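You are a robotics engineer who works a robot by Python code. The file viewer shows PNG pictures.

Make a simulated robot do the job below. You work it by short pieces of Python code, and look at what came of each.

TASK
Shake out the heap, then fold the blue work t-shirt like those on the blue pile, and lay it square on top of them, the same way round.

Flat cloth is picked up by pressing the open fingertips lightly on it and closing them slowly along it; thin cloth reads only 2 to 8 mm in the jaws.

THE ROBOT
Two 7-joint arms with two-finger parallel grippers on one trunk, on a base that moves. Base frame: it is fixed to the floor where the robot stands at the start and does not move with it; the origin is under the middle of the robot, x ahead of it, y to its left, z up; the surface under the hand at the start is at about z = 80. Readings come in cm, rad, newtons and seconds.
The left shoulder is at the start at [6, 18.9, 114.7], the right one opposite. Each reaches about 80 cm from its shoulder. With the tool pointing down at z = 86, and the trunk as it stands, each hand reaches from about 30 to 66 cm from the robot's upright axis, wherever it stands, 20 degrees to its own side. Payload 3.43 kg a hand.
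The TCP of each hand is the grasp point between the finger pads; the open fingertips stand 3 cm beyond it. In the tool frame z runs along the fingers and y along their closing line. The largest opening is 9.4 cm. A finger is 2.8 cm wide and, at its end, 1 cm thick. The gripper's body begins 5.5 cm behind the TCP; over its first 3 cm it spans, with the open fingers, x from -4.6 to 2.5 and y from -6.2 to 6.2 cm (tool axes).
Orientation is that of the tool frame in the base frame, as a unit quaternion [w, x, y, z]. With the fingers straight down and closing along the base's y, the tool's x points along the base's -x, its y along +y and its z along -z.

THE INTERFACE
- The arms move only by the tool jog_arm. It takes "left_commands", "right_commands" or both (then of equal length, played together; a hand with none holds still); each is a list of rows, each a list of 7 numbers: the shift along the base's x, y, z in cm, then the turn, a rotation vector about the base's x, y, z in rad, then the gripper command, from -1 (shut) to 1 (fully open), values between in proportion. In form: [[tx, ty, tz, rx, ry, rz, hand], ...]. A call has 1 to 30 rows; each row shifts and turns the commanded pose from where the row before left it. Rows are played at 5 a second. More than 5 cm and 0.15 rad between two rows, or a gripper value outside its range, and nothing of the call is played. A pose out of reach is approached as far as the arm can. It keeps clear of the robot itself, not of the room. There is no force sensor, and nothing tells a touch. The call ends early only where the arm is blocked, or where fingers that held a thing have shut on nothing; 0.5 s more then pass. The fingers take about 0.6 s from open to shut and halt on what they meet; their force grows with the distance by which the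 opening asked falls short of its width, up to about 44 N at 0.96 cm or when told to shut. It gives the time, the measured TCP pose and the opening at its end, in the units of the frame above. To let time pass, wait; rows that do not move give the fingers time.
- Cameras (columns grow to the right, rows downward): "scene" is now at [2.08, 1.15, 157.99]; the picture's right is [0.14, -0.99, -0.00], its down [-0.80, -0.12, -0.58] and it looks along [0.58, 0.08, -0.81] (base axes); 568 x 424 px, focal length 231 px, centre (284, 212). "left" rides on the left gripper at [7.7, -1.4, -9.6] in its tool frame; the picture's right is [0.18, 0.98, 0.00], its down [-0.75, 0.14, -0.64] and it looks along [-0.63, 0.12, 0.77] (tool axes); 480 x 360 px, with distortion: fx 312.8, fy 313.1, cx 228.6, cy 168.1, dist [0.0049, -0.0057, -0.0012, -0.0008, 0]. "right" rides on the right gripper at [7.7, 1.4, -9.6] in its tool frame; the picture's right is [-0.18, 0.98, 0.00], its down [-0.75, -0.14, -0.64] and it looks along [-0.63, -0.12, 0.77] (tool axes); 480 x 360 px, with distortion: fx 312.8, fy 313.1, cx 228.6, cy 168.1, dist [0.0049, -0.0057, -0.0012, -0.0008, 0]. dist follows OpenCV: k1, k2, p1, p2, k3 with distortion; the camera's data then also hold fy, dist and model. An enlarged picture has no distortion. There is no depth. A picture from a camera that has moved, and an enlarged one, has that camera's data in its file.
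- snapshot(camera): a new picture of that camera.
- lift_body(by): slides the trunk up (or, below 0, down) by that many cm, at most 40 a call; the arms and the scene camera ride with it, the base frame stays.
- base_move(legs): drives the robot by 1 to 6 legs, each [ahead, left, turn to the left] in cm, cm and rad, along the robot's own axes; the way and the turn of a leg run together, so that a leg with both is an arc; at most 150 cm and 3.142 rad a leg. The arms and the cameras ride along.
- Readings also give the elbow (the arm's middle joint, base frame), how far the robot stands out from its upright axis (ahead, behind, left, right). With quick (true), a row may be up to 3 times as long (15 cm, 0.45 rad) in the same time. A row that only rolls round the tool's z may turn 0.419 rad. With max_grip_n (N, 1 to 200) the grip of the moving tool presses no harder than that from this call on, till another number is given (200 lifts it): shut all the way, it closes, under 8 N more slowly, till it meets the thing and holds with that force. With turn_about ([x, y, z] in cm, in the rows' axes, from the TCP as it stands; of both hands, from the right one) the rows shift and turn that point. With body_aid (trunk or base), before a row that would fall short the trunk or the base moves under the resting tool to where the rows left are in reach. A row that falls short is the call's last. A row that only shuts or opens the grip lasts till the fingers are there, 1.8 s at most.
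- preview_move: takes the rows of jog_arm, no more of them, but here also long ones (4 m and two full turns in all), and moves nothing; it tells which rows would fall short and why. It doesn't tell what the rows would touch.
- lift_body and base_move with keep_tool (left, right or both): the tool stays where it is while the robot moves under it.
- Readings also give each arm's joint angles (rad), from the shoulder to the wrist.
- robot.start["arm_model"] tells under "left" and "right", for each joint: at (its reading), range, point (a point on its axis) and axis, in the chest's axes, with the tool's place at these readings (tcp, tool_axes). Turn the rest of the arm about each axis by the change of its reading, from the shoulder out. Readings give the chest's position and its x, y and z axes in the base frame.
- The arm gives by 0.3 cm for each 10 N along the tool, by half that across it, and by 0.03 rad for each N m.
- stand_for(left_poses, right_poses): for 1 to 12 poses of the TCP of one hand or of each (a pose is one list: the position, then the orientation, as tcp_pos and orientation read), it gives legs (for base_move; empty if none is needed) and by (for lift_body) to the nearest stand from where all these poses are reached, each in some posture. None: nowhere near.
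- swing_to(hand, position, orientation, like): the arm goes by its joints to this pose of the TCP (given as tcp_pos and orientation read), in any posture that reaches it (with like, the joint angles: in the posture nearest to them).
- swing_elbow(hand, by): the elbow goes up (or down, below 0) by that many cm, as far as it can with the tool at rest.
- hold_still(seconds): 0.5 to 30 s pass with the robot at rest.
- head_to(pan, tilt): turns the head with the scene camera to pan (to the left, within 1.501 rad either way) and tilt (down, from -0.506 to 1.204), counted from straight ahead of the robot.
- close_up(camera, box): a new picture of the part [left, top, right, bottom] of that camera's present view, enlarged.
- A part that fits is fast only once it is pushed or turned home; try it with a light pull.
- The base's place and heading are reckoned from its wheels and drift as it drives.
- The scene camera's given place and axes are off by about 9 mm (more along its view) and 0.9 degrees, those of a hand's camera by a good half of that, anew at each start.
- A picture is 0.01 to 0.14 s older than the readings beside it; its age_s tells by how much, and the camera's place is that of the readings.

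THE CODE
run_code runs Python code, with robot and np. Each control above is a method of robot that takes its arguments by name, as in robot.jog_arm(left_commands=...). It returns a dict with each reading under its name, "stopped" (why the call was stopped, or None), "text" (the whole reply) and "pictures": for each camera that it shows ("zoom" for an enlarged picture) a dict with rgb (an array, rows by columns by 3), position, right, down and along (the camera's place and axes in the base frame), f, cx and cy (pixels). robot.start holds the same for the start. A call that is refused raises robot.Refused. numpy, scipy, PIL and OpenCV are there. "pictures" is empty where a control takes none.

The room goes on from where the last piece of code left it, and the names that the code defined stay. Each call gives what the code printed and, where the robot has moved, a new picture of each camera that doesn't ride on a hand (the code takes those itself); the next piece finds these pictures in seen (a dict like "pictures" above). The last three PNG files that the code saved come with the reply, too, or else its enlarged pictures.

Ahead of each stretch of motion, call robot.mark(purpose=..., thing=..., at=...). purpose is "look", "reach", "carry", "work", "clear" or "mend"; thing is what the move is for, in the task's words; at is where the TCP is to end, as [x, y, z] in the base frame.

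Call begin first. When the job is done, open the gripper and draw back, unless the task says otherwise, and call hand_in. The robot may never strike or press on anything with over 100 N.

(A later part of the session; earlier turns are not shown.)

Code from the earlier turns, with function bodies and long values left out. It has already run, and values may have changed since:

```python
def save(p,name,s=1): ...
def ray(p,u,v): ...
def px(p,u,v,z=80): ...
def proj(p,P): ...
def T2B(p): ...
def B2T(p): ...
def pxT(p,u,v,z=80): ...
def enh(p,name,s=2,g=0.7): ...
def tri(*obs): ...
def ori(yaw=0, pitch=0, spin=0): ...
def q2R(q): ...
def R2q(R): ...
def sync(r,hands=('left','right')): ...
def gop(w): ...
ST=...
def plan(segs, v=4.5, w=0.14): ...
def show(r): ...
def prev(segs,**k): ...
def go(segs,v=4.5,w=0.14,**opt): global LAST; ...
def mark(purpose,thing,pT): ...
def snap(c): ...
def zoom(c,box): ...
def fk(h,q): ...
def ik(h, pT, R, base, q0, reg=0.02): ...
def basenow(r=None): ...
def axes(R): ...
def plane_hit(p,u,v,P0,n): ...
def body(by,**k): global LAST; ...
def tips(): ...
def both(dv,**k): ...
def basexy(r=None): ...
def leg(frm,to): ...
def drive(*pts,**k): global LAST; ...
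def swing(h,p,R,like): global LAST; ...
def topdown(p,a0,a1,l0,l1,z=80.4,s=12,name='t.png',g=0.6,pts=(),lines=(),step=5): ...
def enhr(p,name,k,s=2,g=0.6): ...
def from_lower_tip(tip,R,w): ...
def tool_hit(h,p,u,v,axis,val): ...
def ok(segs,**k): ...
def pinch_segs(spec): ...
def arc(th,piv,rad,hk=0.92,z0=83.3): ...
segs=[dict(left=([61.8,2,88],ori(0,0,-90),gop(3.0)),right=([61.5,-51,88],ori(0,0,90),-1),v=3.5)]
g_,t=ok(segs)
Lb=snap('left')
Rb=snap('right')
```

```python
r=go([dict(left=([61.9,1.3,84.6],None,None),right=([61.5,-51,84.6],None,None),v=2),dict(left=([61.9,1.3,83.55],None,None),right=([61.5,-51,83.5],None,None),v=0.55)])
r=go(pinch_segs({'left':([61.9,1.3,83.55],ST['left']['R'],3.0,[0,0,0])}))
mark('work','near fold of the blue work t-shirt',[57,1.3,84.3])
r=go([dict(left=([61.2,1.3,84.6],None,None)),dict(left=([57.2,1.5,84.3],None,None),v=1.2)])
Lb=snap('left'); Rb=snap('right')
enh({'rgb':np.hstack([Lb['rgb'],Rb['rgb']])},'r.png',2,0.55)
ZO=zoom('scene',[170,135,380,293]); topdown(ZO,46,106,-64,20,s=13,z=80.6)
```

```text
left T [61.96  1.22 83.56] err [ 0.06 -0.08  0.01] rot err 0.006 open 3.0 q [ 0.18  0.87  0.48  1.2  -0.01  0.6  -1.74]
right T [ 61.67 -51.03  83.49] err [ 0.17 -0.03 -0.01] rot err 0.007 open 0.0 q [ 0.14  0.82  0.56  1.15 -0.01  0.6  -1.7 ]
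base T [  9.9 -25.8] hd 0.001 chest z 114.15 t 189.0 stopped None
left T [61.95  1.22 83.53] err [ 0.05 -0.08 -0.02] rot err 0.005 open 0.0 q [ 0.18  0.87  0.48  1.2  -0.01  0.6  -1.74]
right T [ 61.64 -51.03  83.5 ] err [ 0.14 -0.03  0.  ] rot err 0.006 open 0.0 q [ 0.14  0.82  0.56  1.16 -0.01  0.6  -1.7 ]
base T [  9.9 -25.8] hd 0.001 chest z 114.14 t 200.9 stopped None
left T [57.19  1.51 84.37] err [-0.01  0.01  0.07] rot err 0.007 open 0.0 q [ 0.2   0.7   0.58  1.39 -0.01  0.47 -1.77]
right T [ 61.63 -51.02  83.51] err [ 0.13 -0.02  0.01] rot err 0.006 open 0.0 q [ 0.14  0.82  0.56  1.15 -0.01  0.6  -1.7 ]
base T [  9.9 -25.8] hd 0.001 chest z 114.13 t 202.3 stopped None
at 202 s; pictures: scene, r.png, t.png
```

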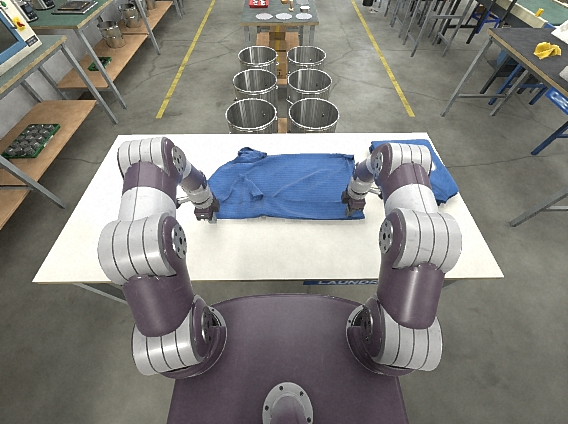

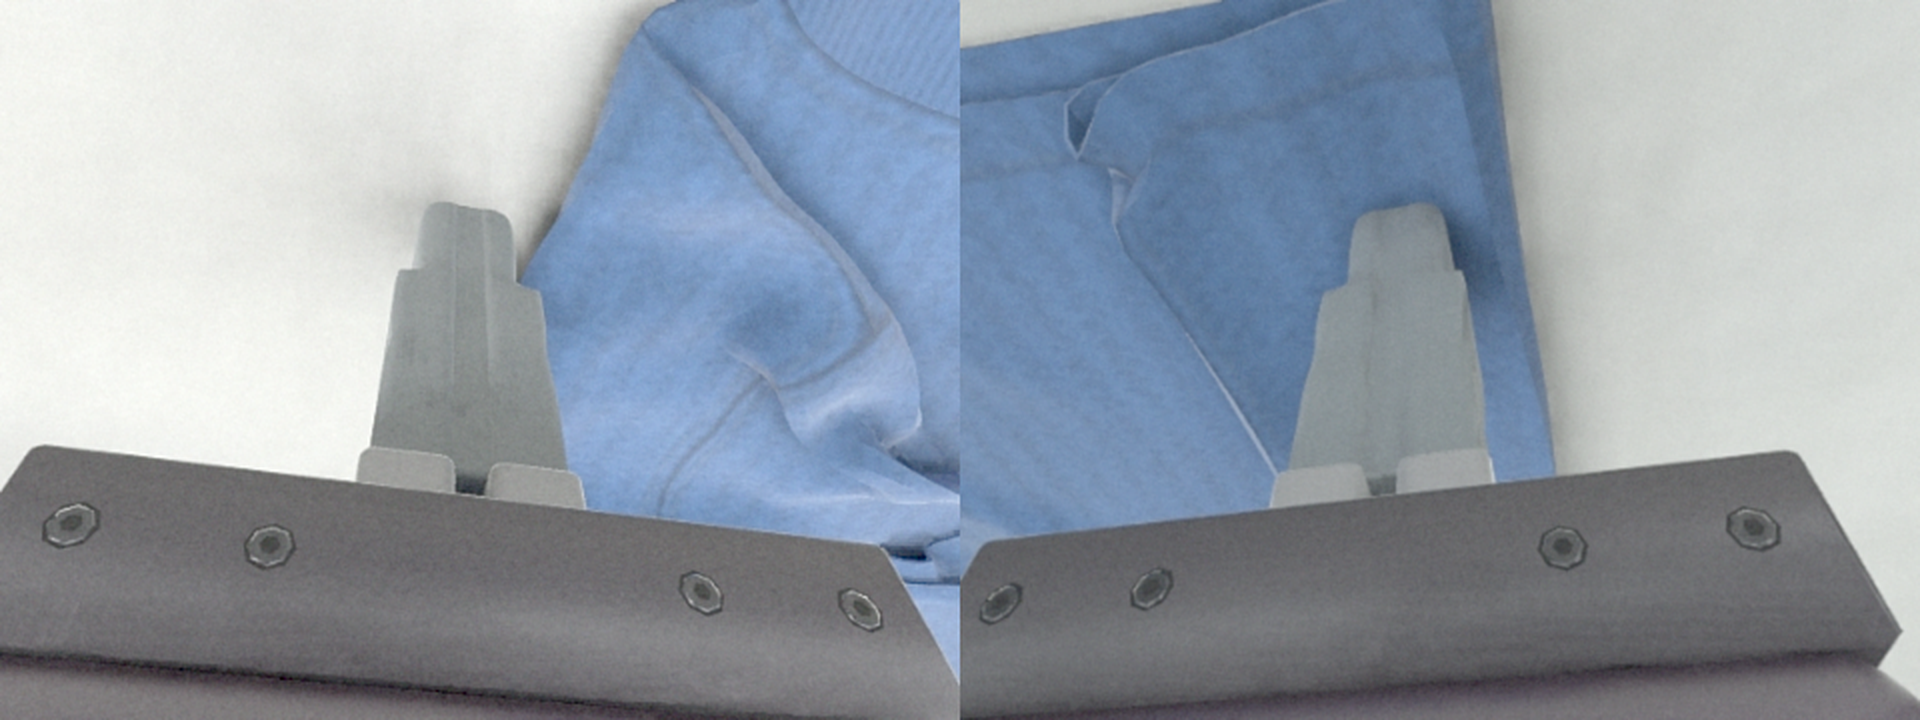

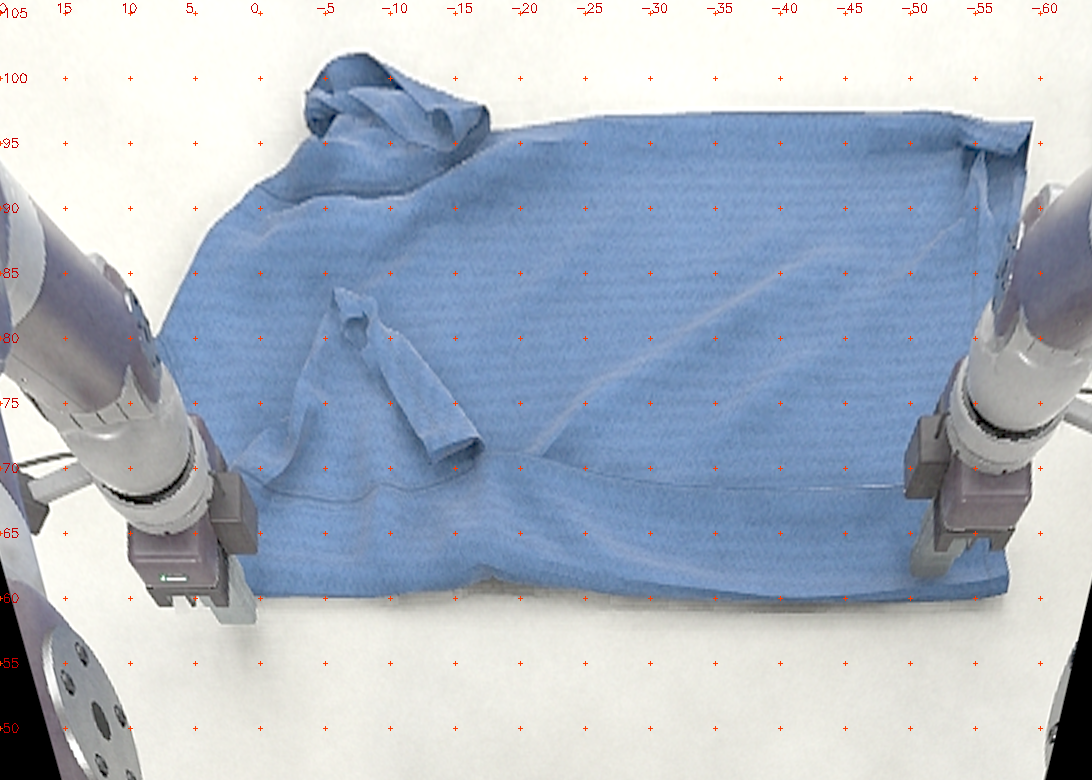

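```python
mark('mend','near fold of the blue work t-shirt',[61.9,1.3,83.2])
r=go([dict(left=([59,1.3,85.5],None,gop(3.0))),dict(left=([61.9,1.3,85],None,None),v=2),dict(left=([61.9,1.3,83.15],None,None),right=([61.5,-51,83.2],None,None),v=0.65)])
r=go(pinch_segs({'left':([61.9,1.3,83.15],ST['left']['R'],3.0,[0,0,0])}))
Lb=snap('left'); enh(Lb,'l.png',2,0.55)
```

```text
left T [61.93  1.26 83.27] err [ 0.03 -0.04  0.12] rot err 0.005 open 3.0 q [ 0.18  0.88  0.48  1.19 -0.01  0.59 -1.74]
right T [ 61.64 -51.03  83.42] err [ 0.14 -0.03  0.22] rot err 0.006 open 0.0 q [ 0.14  0.83  0.56  1.15 -0.01  0.6  -1.7 ]
base T [  9.9 -25.8] hd 0.001 chest z 114.15 t 203.8 stopped None
left T [61.87  1.23 83.33] err [-0.03 -0.07  0.18] rot err 0.003 open 0.5 q [ 0.18  0.88  0.48  1.19 -0.    0.6  -1.75]
right T [ 61.64 -51.03  83.42] err [ 0.14 -0.03  0.22] rot err 0.006 open 0.0 q [ 0.14  0.83  0.56  1.15 -0.01  0.6  -1.7 ]
base T [  9.9 -25.8] hd 0.001 chest z 114.14 t 215.7 stopped None
at 216 s; pictures: scene, l.png
```

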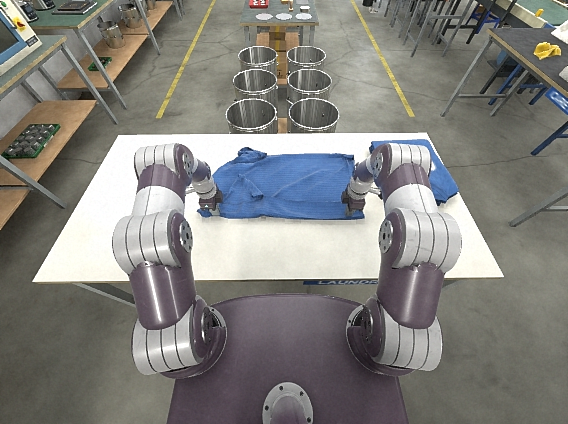

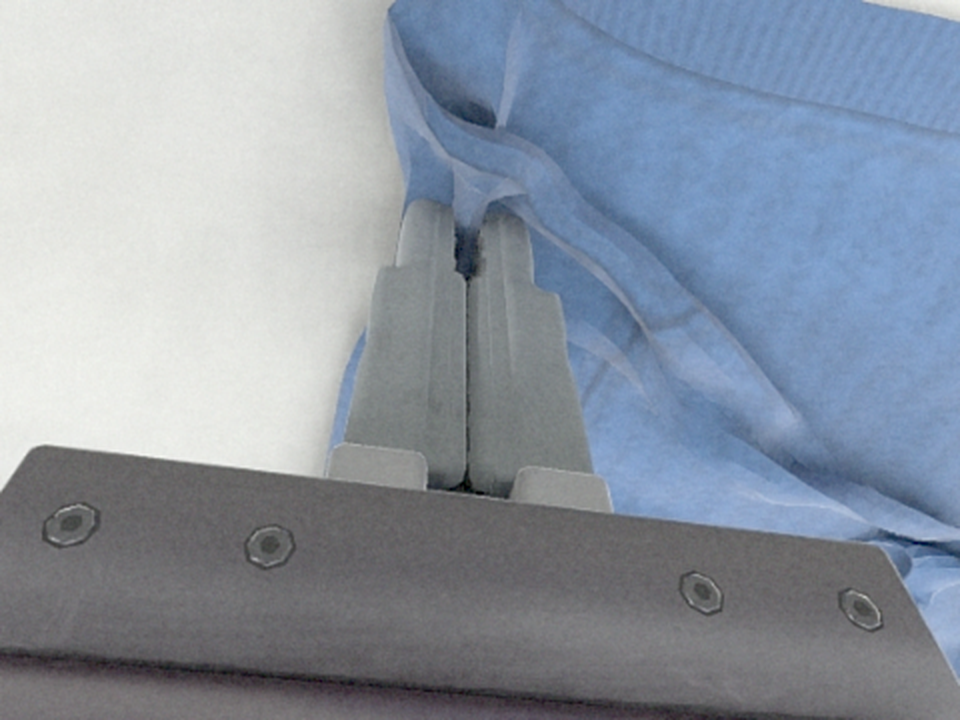

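```python
mark('work','near fold of the blue work t-shirt',[57,1.5,84.3])
r=go([dict(left=([61.4,1.3,84.8],None,None),n=2),dict(left=([57.2,1.5,84.3],None,None),v=1.2)])
Lb=snap('left'); enh(Lb,'l.png',2,0.55)
ZO=zoom('scene',[170,135,380,293]); topdown(ZO,46,106,-64,20,s=13,z=80.6)
```

```text
left T [57.16  1.4  84.35] err [-0.04 -0.1   0.05] rot err 0.004 open 0.48 q [ 0.2   0.7   0.58  1.39 -0.    0.47 -1.77]
right T [ 61.65 -51.03  83.42] err [ 0.15 -0.03  0.22] rot err 0.006 open 0.0 q [ 0.14  0.83  0.56  1.15 -0.01  0.6  -1.7 ]
base T [  9.9 -25.8] hd 0.001 chest z 114.14 t 217.4 stopped None
at 218 s; pictures: scene, l.png, t.png
```

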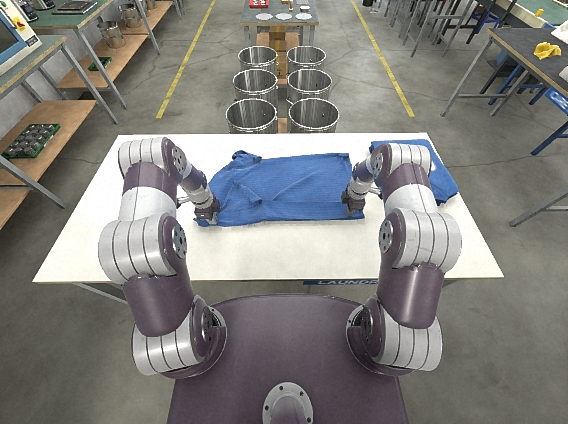

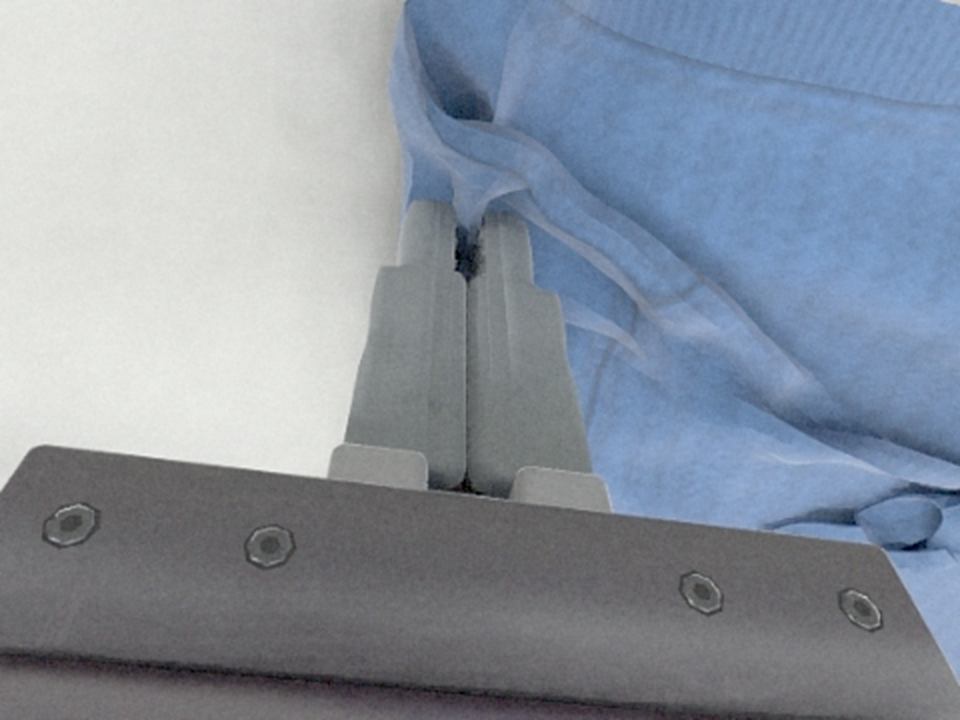

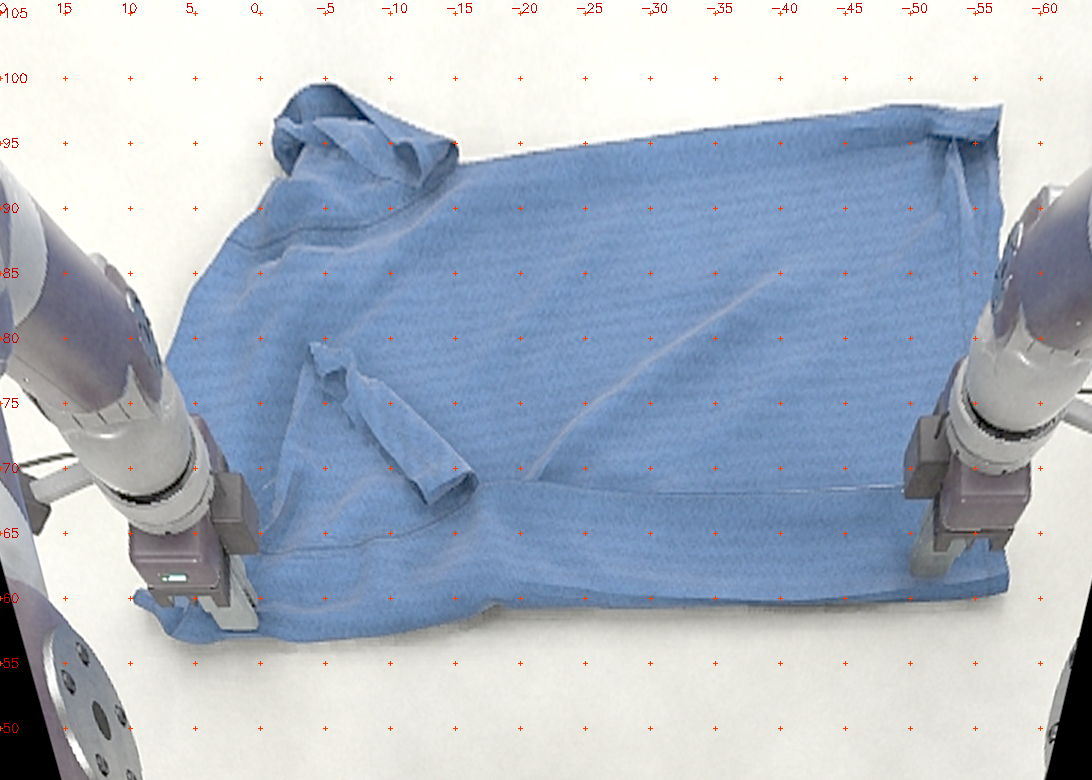

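```python
segs=[dict(left=([42.9,1.6,83.9],None,None),right=([41.0,-51,83.2],None,None),v=1.6)]
segs2=[dict(left=([42.6,1.6,84.0],None,gop(3.5)),right=([41,-51,85],None,None),n=3),dict(left=([44,2,92],None,None),right=([43,-52,92],None,gop(4)),v=3)]
g_,t=ok(segs+segs2); print(t)
if g_:
    mark('carry','blue work t-shirt (draw nearer)',[42.9,1.6,83.9])
    r=go(segs)
    mark('clear','blue work t-shirt',[44,2,92])
    r=go(segs2)
    ZO=zoom('scene',[160,150,390,300]); topdown(ZO,32,92,-64,20,s=13,z=80.6)
    Lb=snap('left'); enh(Lb,'l.png',2,0.55)
```

```text
every row is in reach
left T [42.85  1.57 84.01] err [-0.05 -0.03  0.11] rot err 0.005 open 0.48 q [ 0.3   0.39  0.82  1.83 -0.03  0.09 -1.84]
right T [ 41.12 -51.04  83.41] err [ 0.12 -0.04  0.21] rot err 0.004 open 0.0 q [ 0.25  0.31  0.95  1.83 -0.    0.04 -1.82]
base T [  9.9 -25.8] hd 0.001 chest z 114.17 t 220.7 stopped None
left T [44.01  1.95 92.09] err [ 0.01 -0.05  0.09] rot err 0.005 open 3.48 q [ 0.31  0.19  0.69  1.94 -0.01  0.33 -1.87]
right T [ 43.11 -52.1   91.94] err [ 0.11 -0.1  -0.06] rot err 0.002 open 4.03 q [ 0.27  0.12  0.78  1.93  0.    0.32 -1.84]
base T [  9.9 -25.8] hd 0.001 chest z 114.16 t 222.7 stopped None
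at 223 s; pictures: scene, t.png, l.png
```

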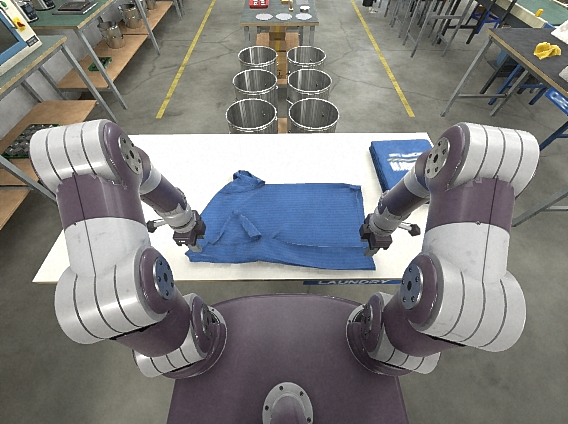

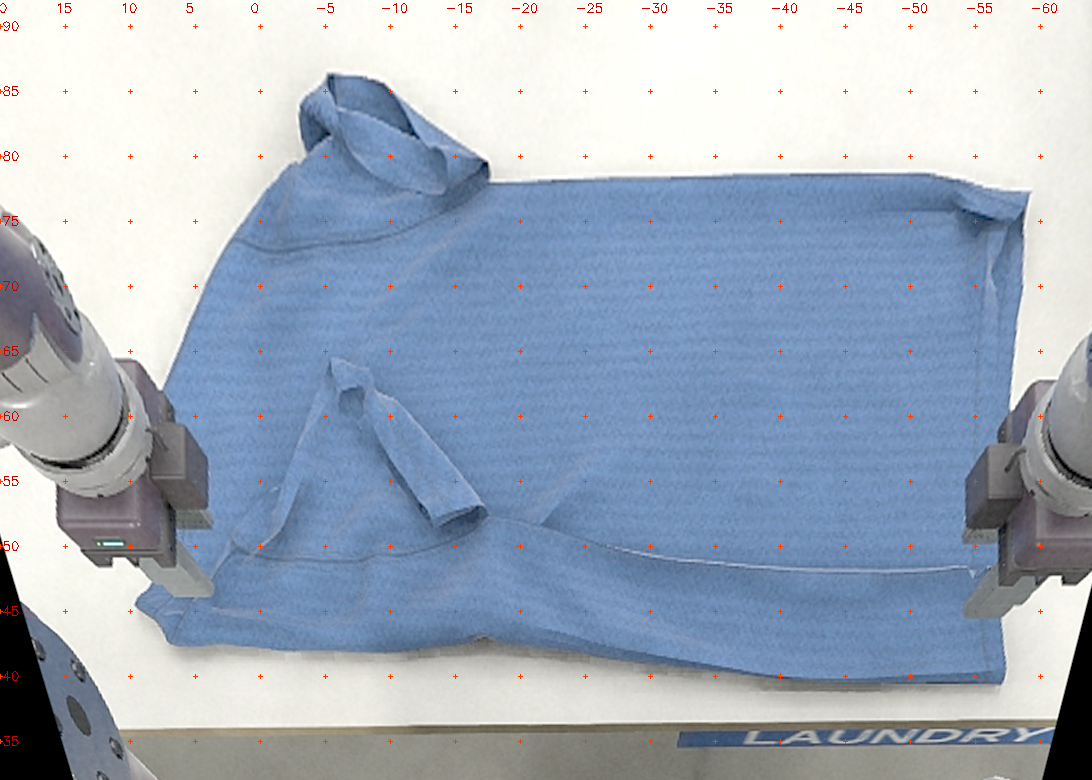

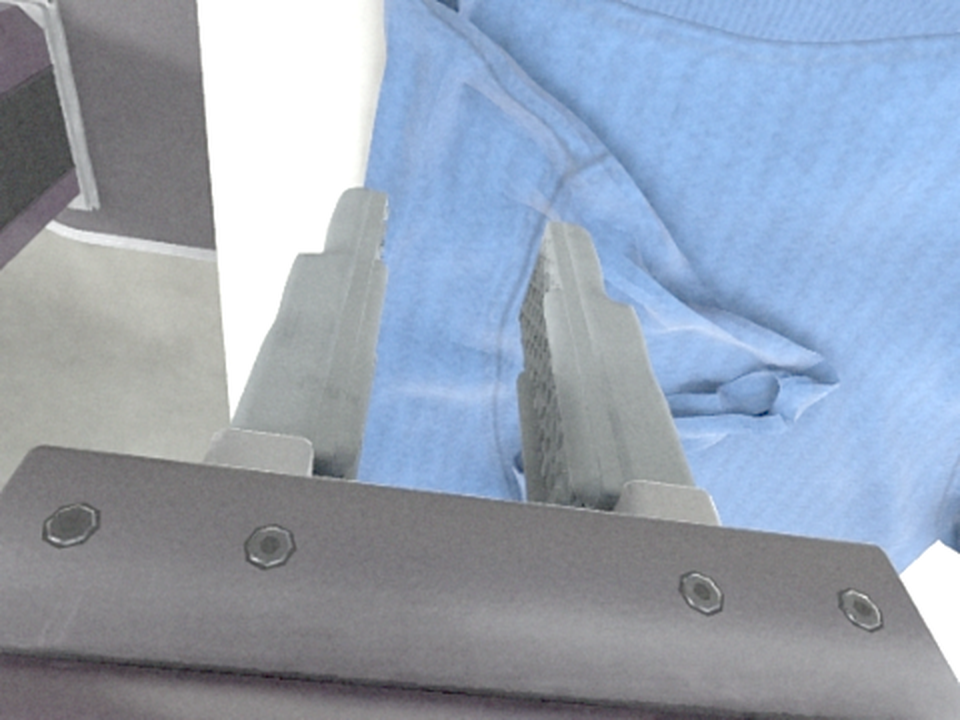

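```python
segs=[dict(left=([61,-6.5,88],ori(-10,0,0),gop(5.5)),v=3)]
g_,t=ok(segs); print(t)
mark('mend','near sleeve of the blue work t-shirt',[61,-6.5,88])
r=go(segs)
Lc=snap('left'); enh(Lc,'l.png',2,0.6)
Zc=zoom('left',[140,0,340,150]); enh(Zc,'l2.png',2,0.6)
topdown(Lc,50,74,-22,8,z=81,s=30,step=2)
```

```text
every row is in reach
left T [60.98 -6.6  88.04] err [-0.02 -0.1   0.04] rot err 0.009 open 5.5 q [ 0.01  0.72  0.48  1.32 -0.01  0.62 -0.18]
right T [ 43.06 -52.12  91.92] err [ 0.06 -0.12 -0.08] rot err 0.002 open 4.03 q [ 0.27  0.11  0.78  1.93  0.    0.31 -1.84]
base T [  9.9 -25.8] hd 0.001 chest z 114.16 t 225.3 stopped None
at 225 s; pictures: scene, l.png, l2.png, t.png
```

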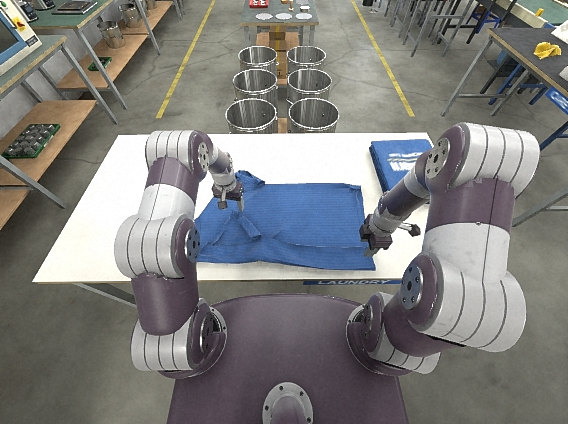

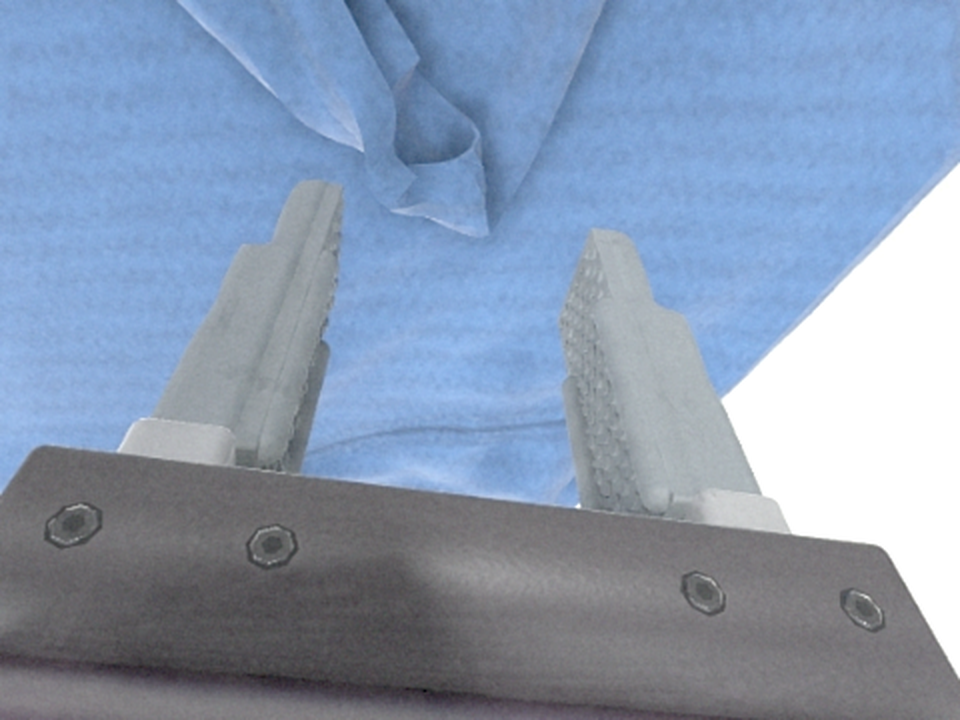

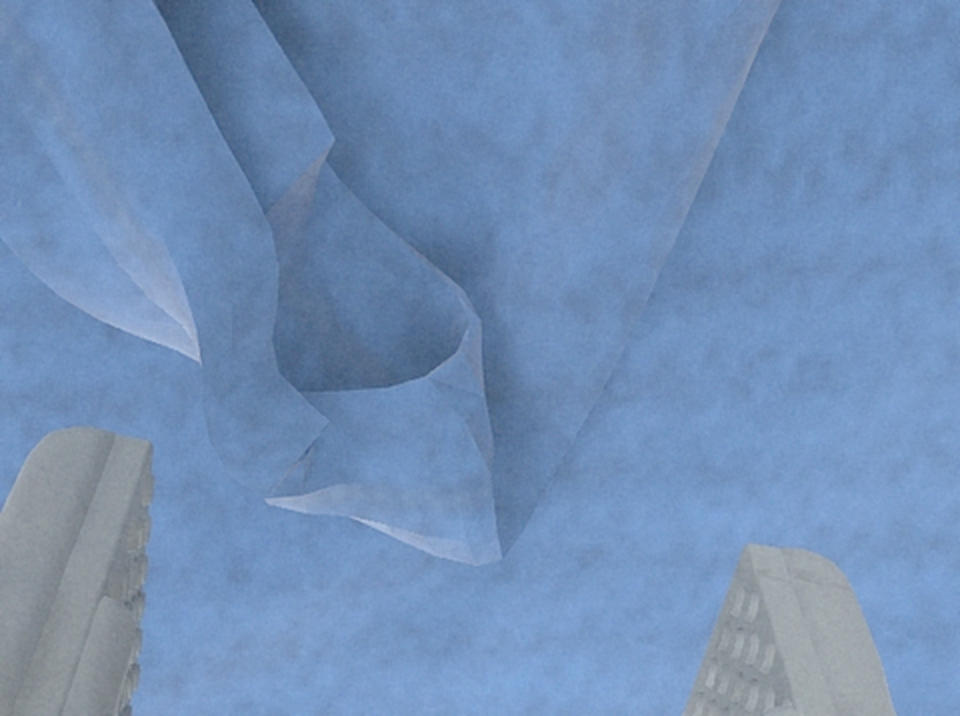

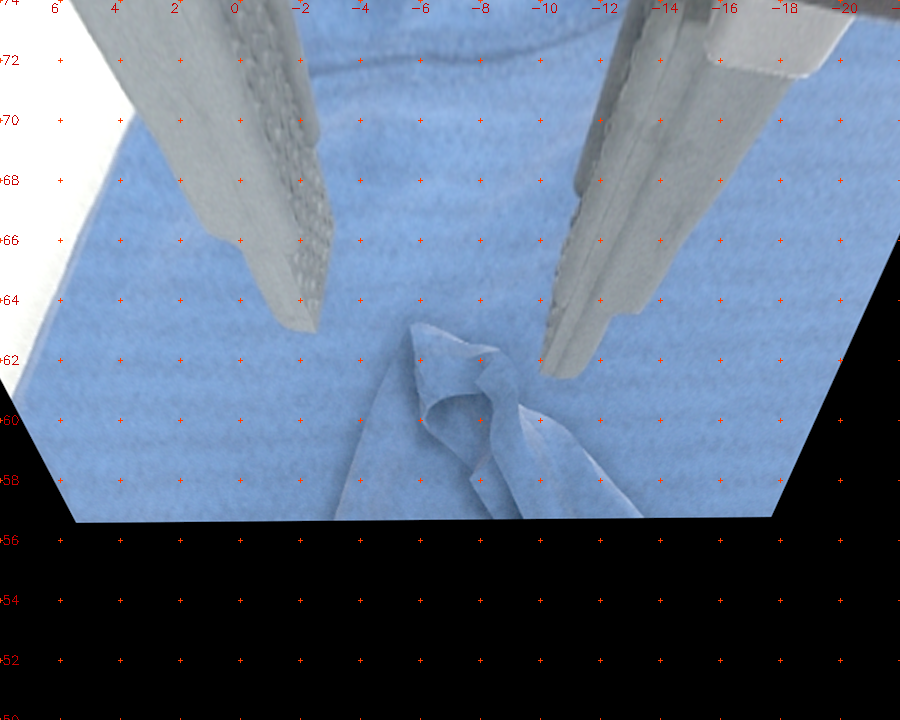

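```python
Rt=ori(-10,0,0)
r=go([dict(left=([60.5,-7.2,83.75],Rt,gop(4.4)),v=1.5)]+pinch_segs({'left':([60.5,-7.2,83.75],Rt,4.4,[0,0,0])}))
if LAST['left_opening']>0.1:
    r=go([dict(left=([58,-7,89],None,None),v=2.5)])
    Lc=snap('left'); enh(Lc,'l.png',2,0.6)
    ZO=zoom('scene',[170,160,310,285]); enh(ZO,'z.png',2,0.55)
```

```text
left T [60.48 -7.23 83.79] err [-0.02 -0.03  0.04] rot err 0.002 open 0.46 q [-0.01  0.8   0.51  1.29 -0.    0.53 -0.17]
right T [ 43.09 -52.13  91.91] err [ 0.09 -0.13 -0.09] rot err 0.002 open 4.03 q [ 0.27  0.12  0.78  1.93  0.    0.31 -1.84]
base T [  9.9 -25.8] hd 0.001 chest z 114.16 t 233.9 stopped None
left T [57.91 -7.08 89.07] err [-0.09 -0.08  0.07] rot err 0.002 open 0.46 q [-0.    0.6   0.54  1.46 -0.    0.55 -0.17]
right T [ 43.07 -52.12  91.92] err [ 0.07 -0.12 -0.08] rot err 0.002 open 4.03 q [ 0.27  0.12  0.78  1.93  0.    0.31 -1.84]
base T [  9.9 -25.8] hd 0.001 chest z 114.16 t 235.0 stopped None
at 235 s; pictures: scene, l.png, z.png
```

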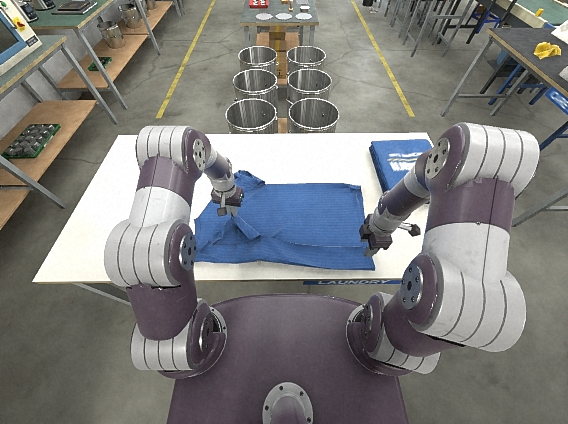

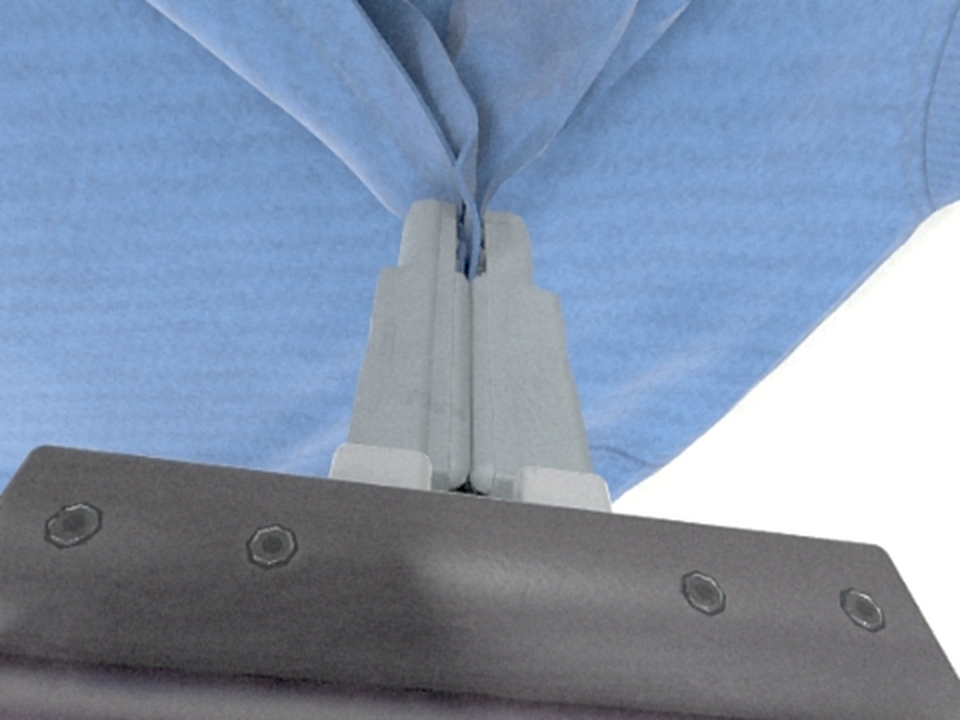

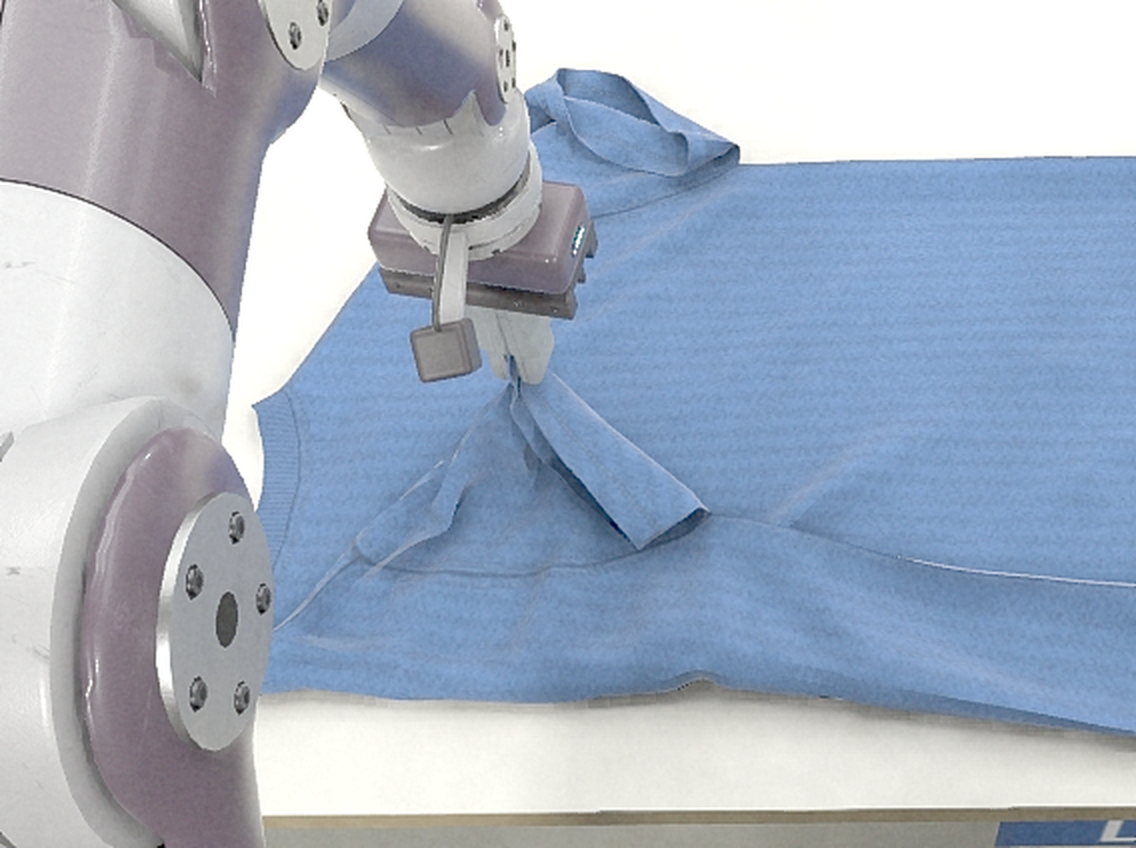

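```python
segs=[dict(left=([53.5,-6.7,95],ori(-20,0,0),None),v=2.5),dict(left=([47,-6.3,99],ori(-30,0,0),None),v=2.5),dict(left=([41,-6,100],ori(-40,0,0),None),v=2.5),dict(left=([35,-6,99.3],ori(-50,0,0),None),v=2)]
g_,t=ok(segs); print(t)
if g_:
    r=go(segs)
    Lc=snap('left'); enh(Lc,'l.png',2,0.6)
    ZO=zoom('scene',[170,180,310,300]); enh(ZO,'z.png',2,0.55)
```

```text
every row is in reach
left T [34.91 -6.09 99.32] err [-0.09 -0.09  0.02] rot err 0.006 open 0.43 q [ 0.05 -0.28  0.64  2.35  0.01  0.43 -0.92]
right T [ 43.03 -52.11  91.94] err [ 0.03 -0.11 -0.06] rot err 0.002 open 4.03 q [ 0.27  0.12  0.78  1.93  0.    0.32 -1.84]
base T [  9.9 -25.8] hd 0.001 chest z 114.16 t 238.7 stopped None
at 239 s; pictures: scene, l.png, z.png
```

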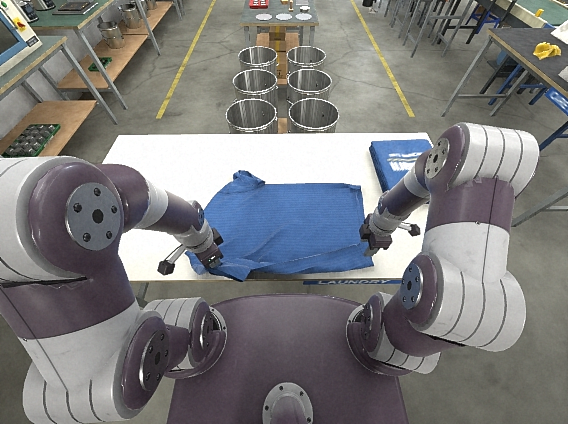

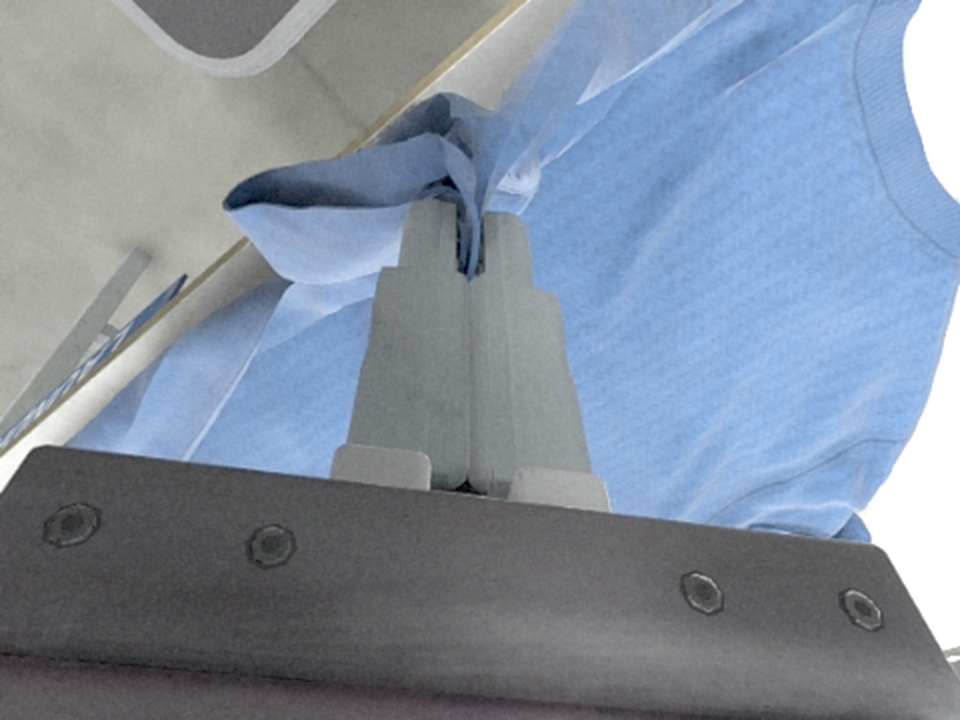

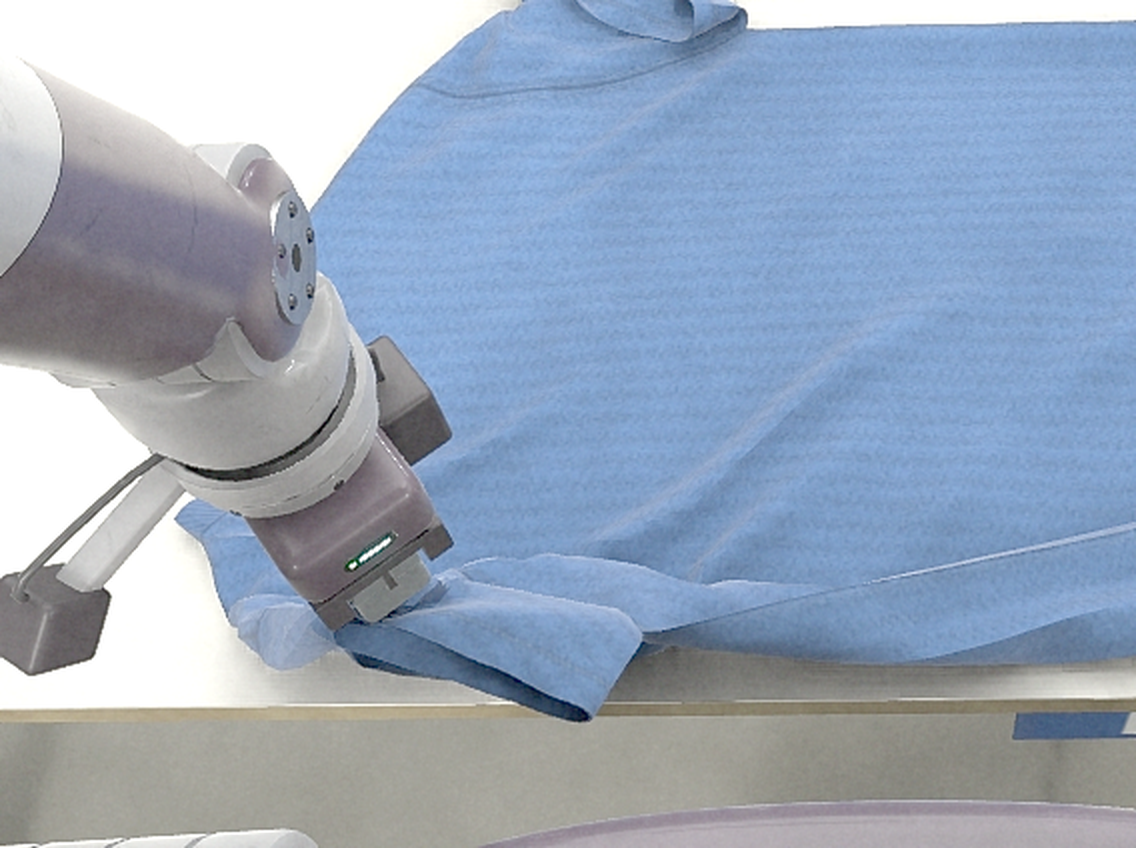

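```python
print('collar near tip',pxT(ZO,177/2,518/2,80.4).round(1),'foot',pxT(ZO,235/2,620/2,80.5).round(1),'far tip (hand)',pxT(Lc,958/2,258/2,80.4).round(1))
segs=[dict(left=([36,-6,97],ori(-45,0,0),None),v=2),dict(left=([42,-6,95],ori(-32,0,0),None),v=2),dict(left=([48,-6.2,90.5],ori(-20,0,0),None),v=2),dict(left=([52.5,-6.4,85.5],ori(-10,0,0),None),v=2)]
g_,t=ok(segs); print(t)
if g_:
    mark('work','near sleeve of the blue work t-shirt (fold)',[54,-6.4,84])
    r=go(segs)
    Lc=snap('left'); enh(Lc,'l.png',2,0.6)
    ZO=zoom('scene',[160,150,390,300]); topdown(ZO,32,92,-64,20,s=13,z=80.6)
```

```text
collar near tip [45.7  9.7 80.4] foot [40.3  5.6 80.5] far tip (hand) [60.2  8.  80.4]
every row is in reach
left T [52.5  -6.4  85.52] err [0.   0.   0.02] rot err 0.007 open 0.43 q [ 0.02  0.53  0.68  1.59  0.01  0.34 -0.21]
right T [ 43.08 -52.11  91.92] err [ 0.08 -0.11 -0.08] rot err 0.002 open 4.03 q [ 0.27  0.12  0.79  1.93  0.    0.3  -1.84]
base T [  9.9 -25.8] hd 0.001 chest z 114.5 t 242.5 stopped None
at 243 s; pictures: scene, l.png, t.png
```

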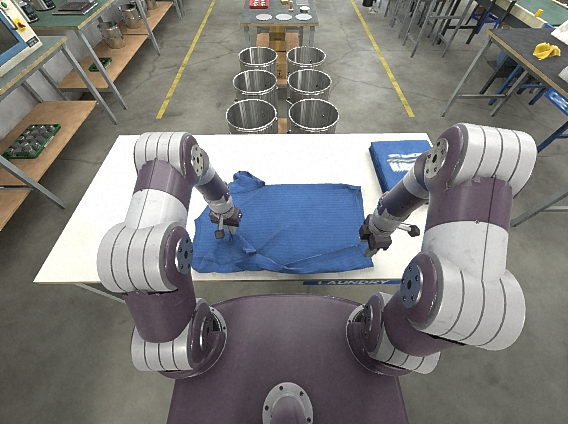

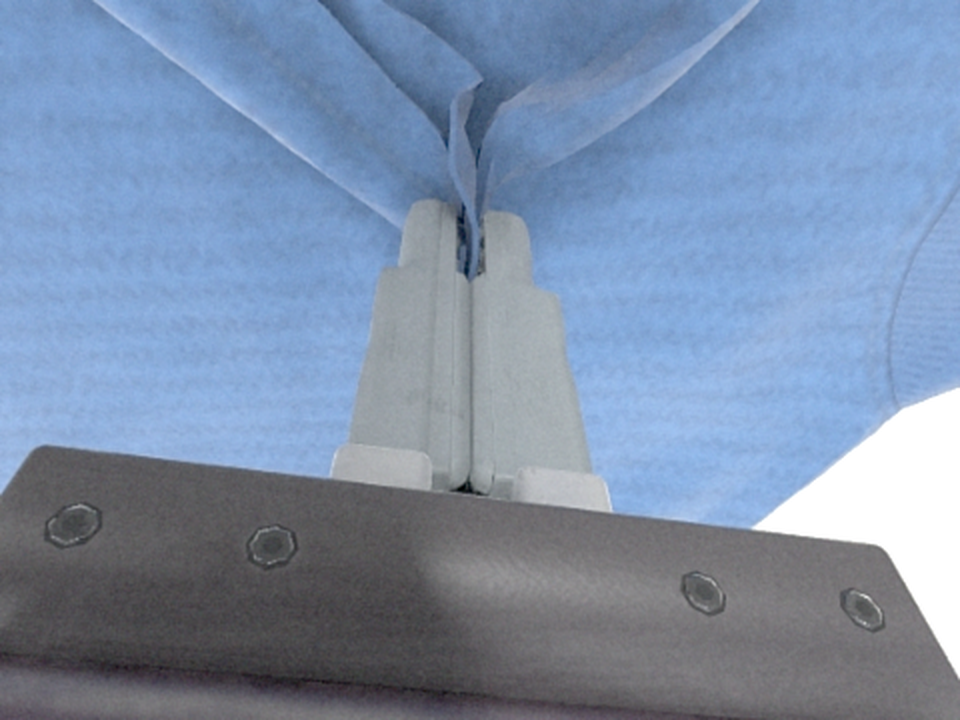

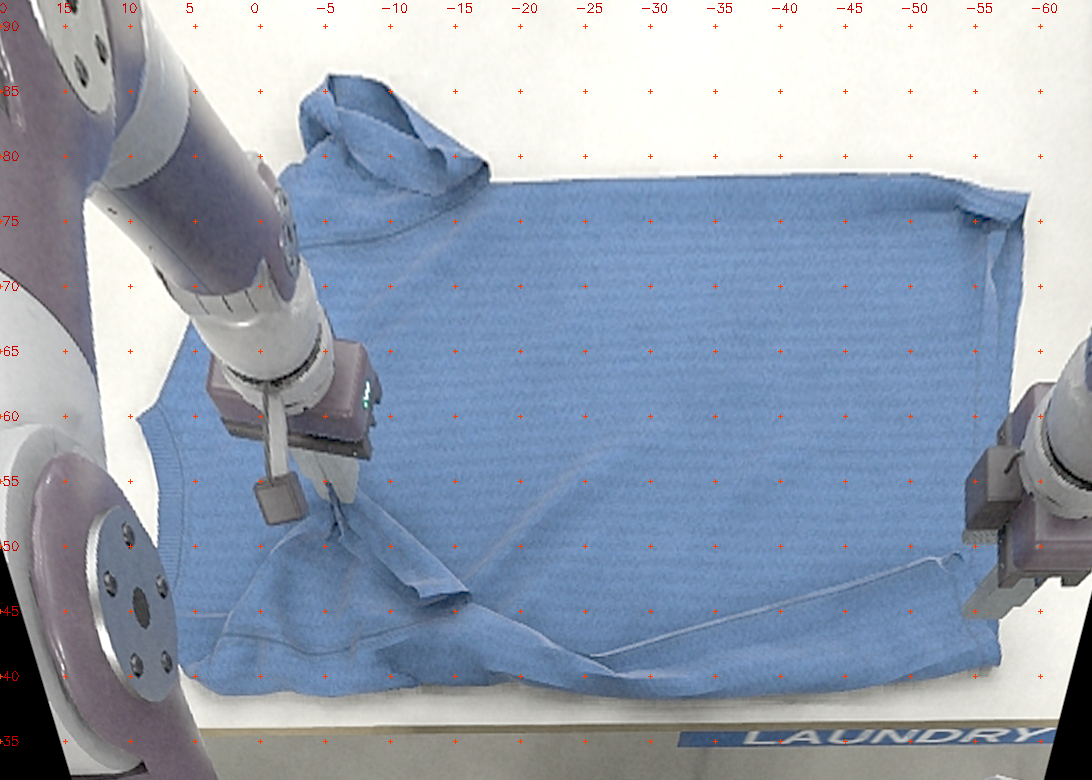

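```python
Zd=zoom('scene',[225,225,385,290]); enh(Zd,'z.png',2,0.5)
Rb=snap('right'); enh(Rb,'r.png',2,0.55)
Zr=zoom('right',[140,60,340,240]); enh(Zr,'r2.png',2,0.55)
```

```text
at 243 s; pictures: z.png, r.png, r2.png
```

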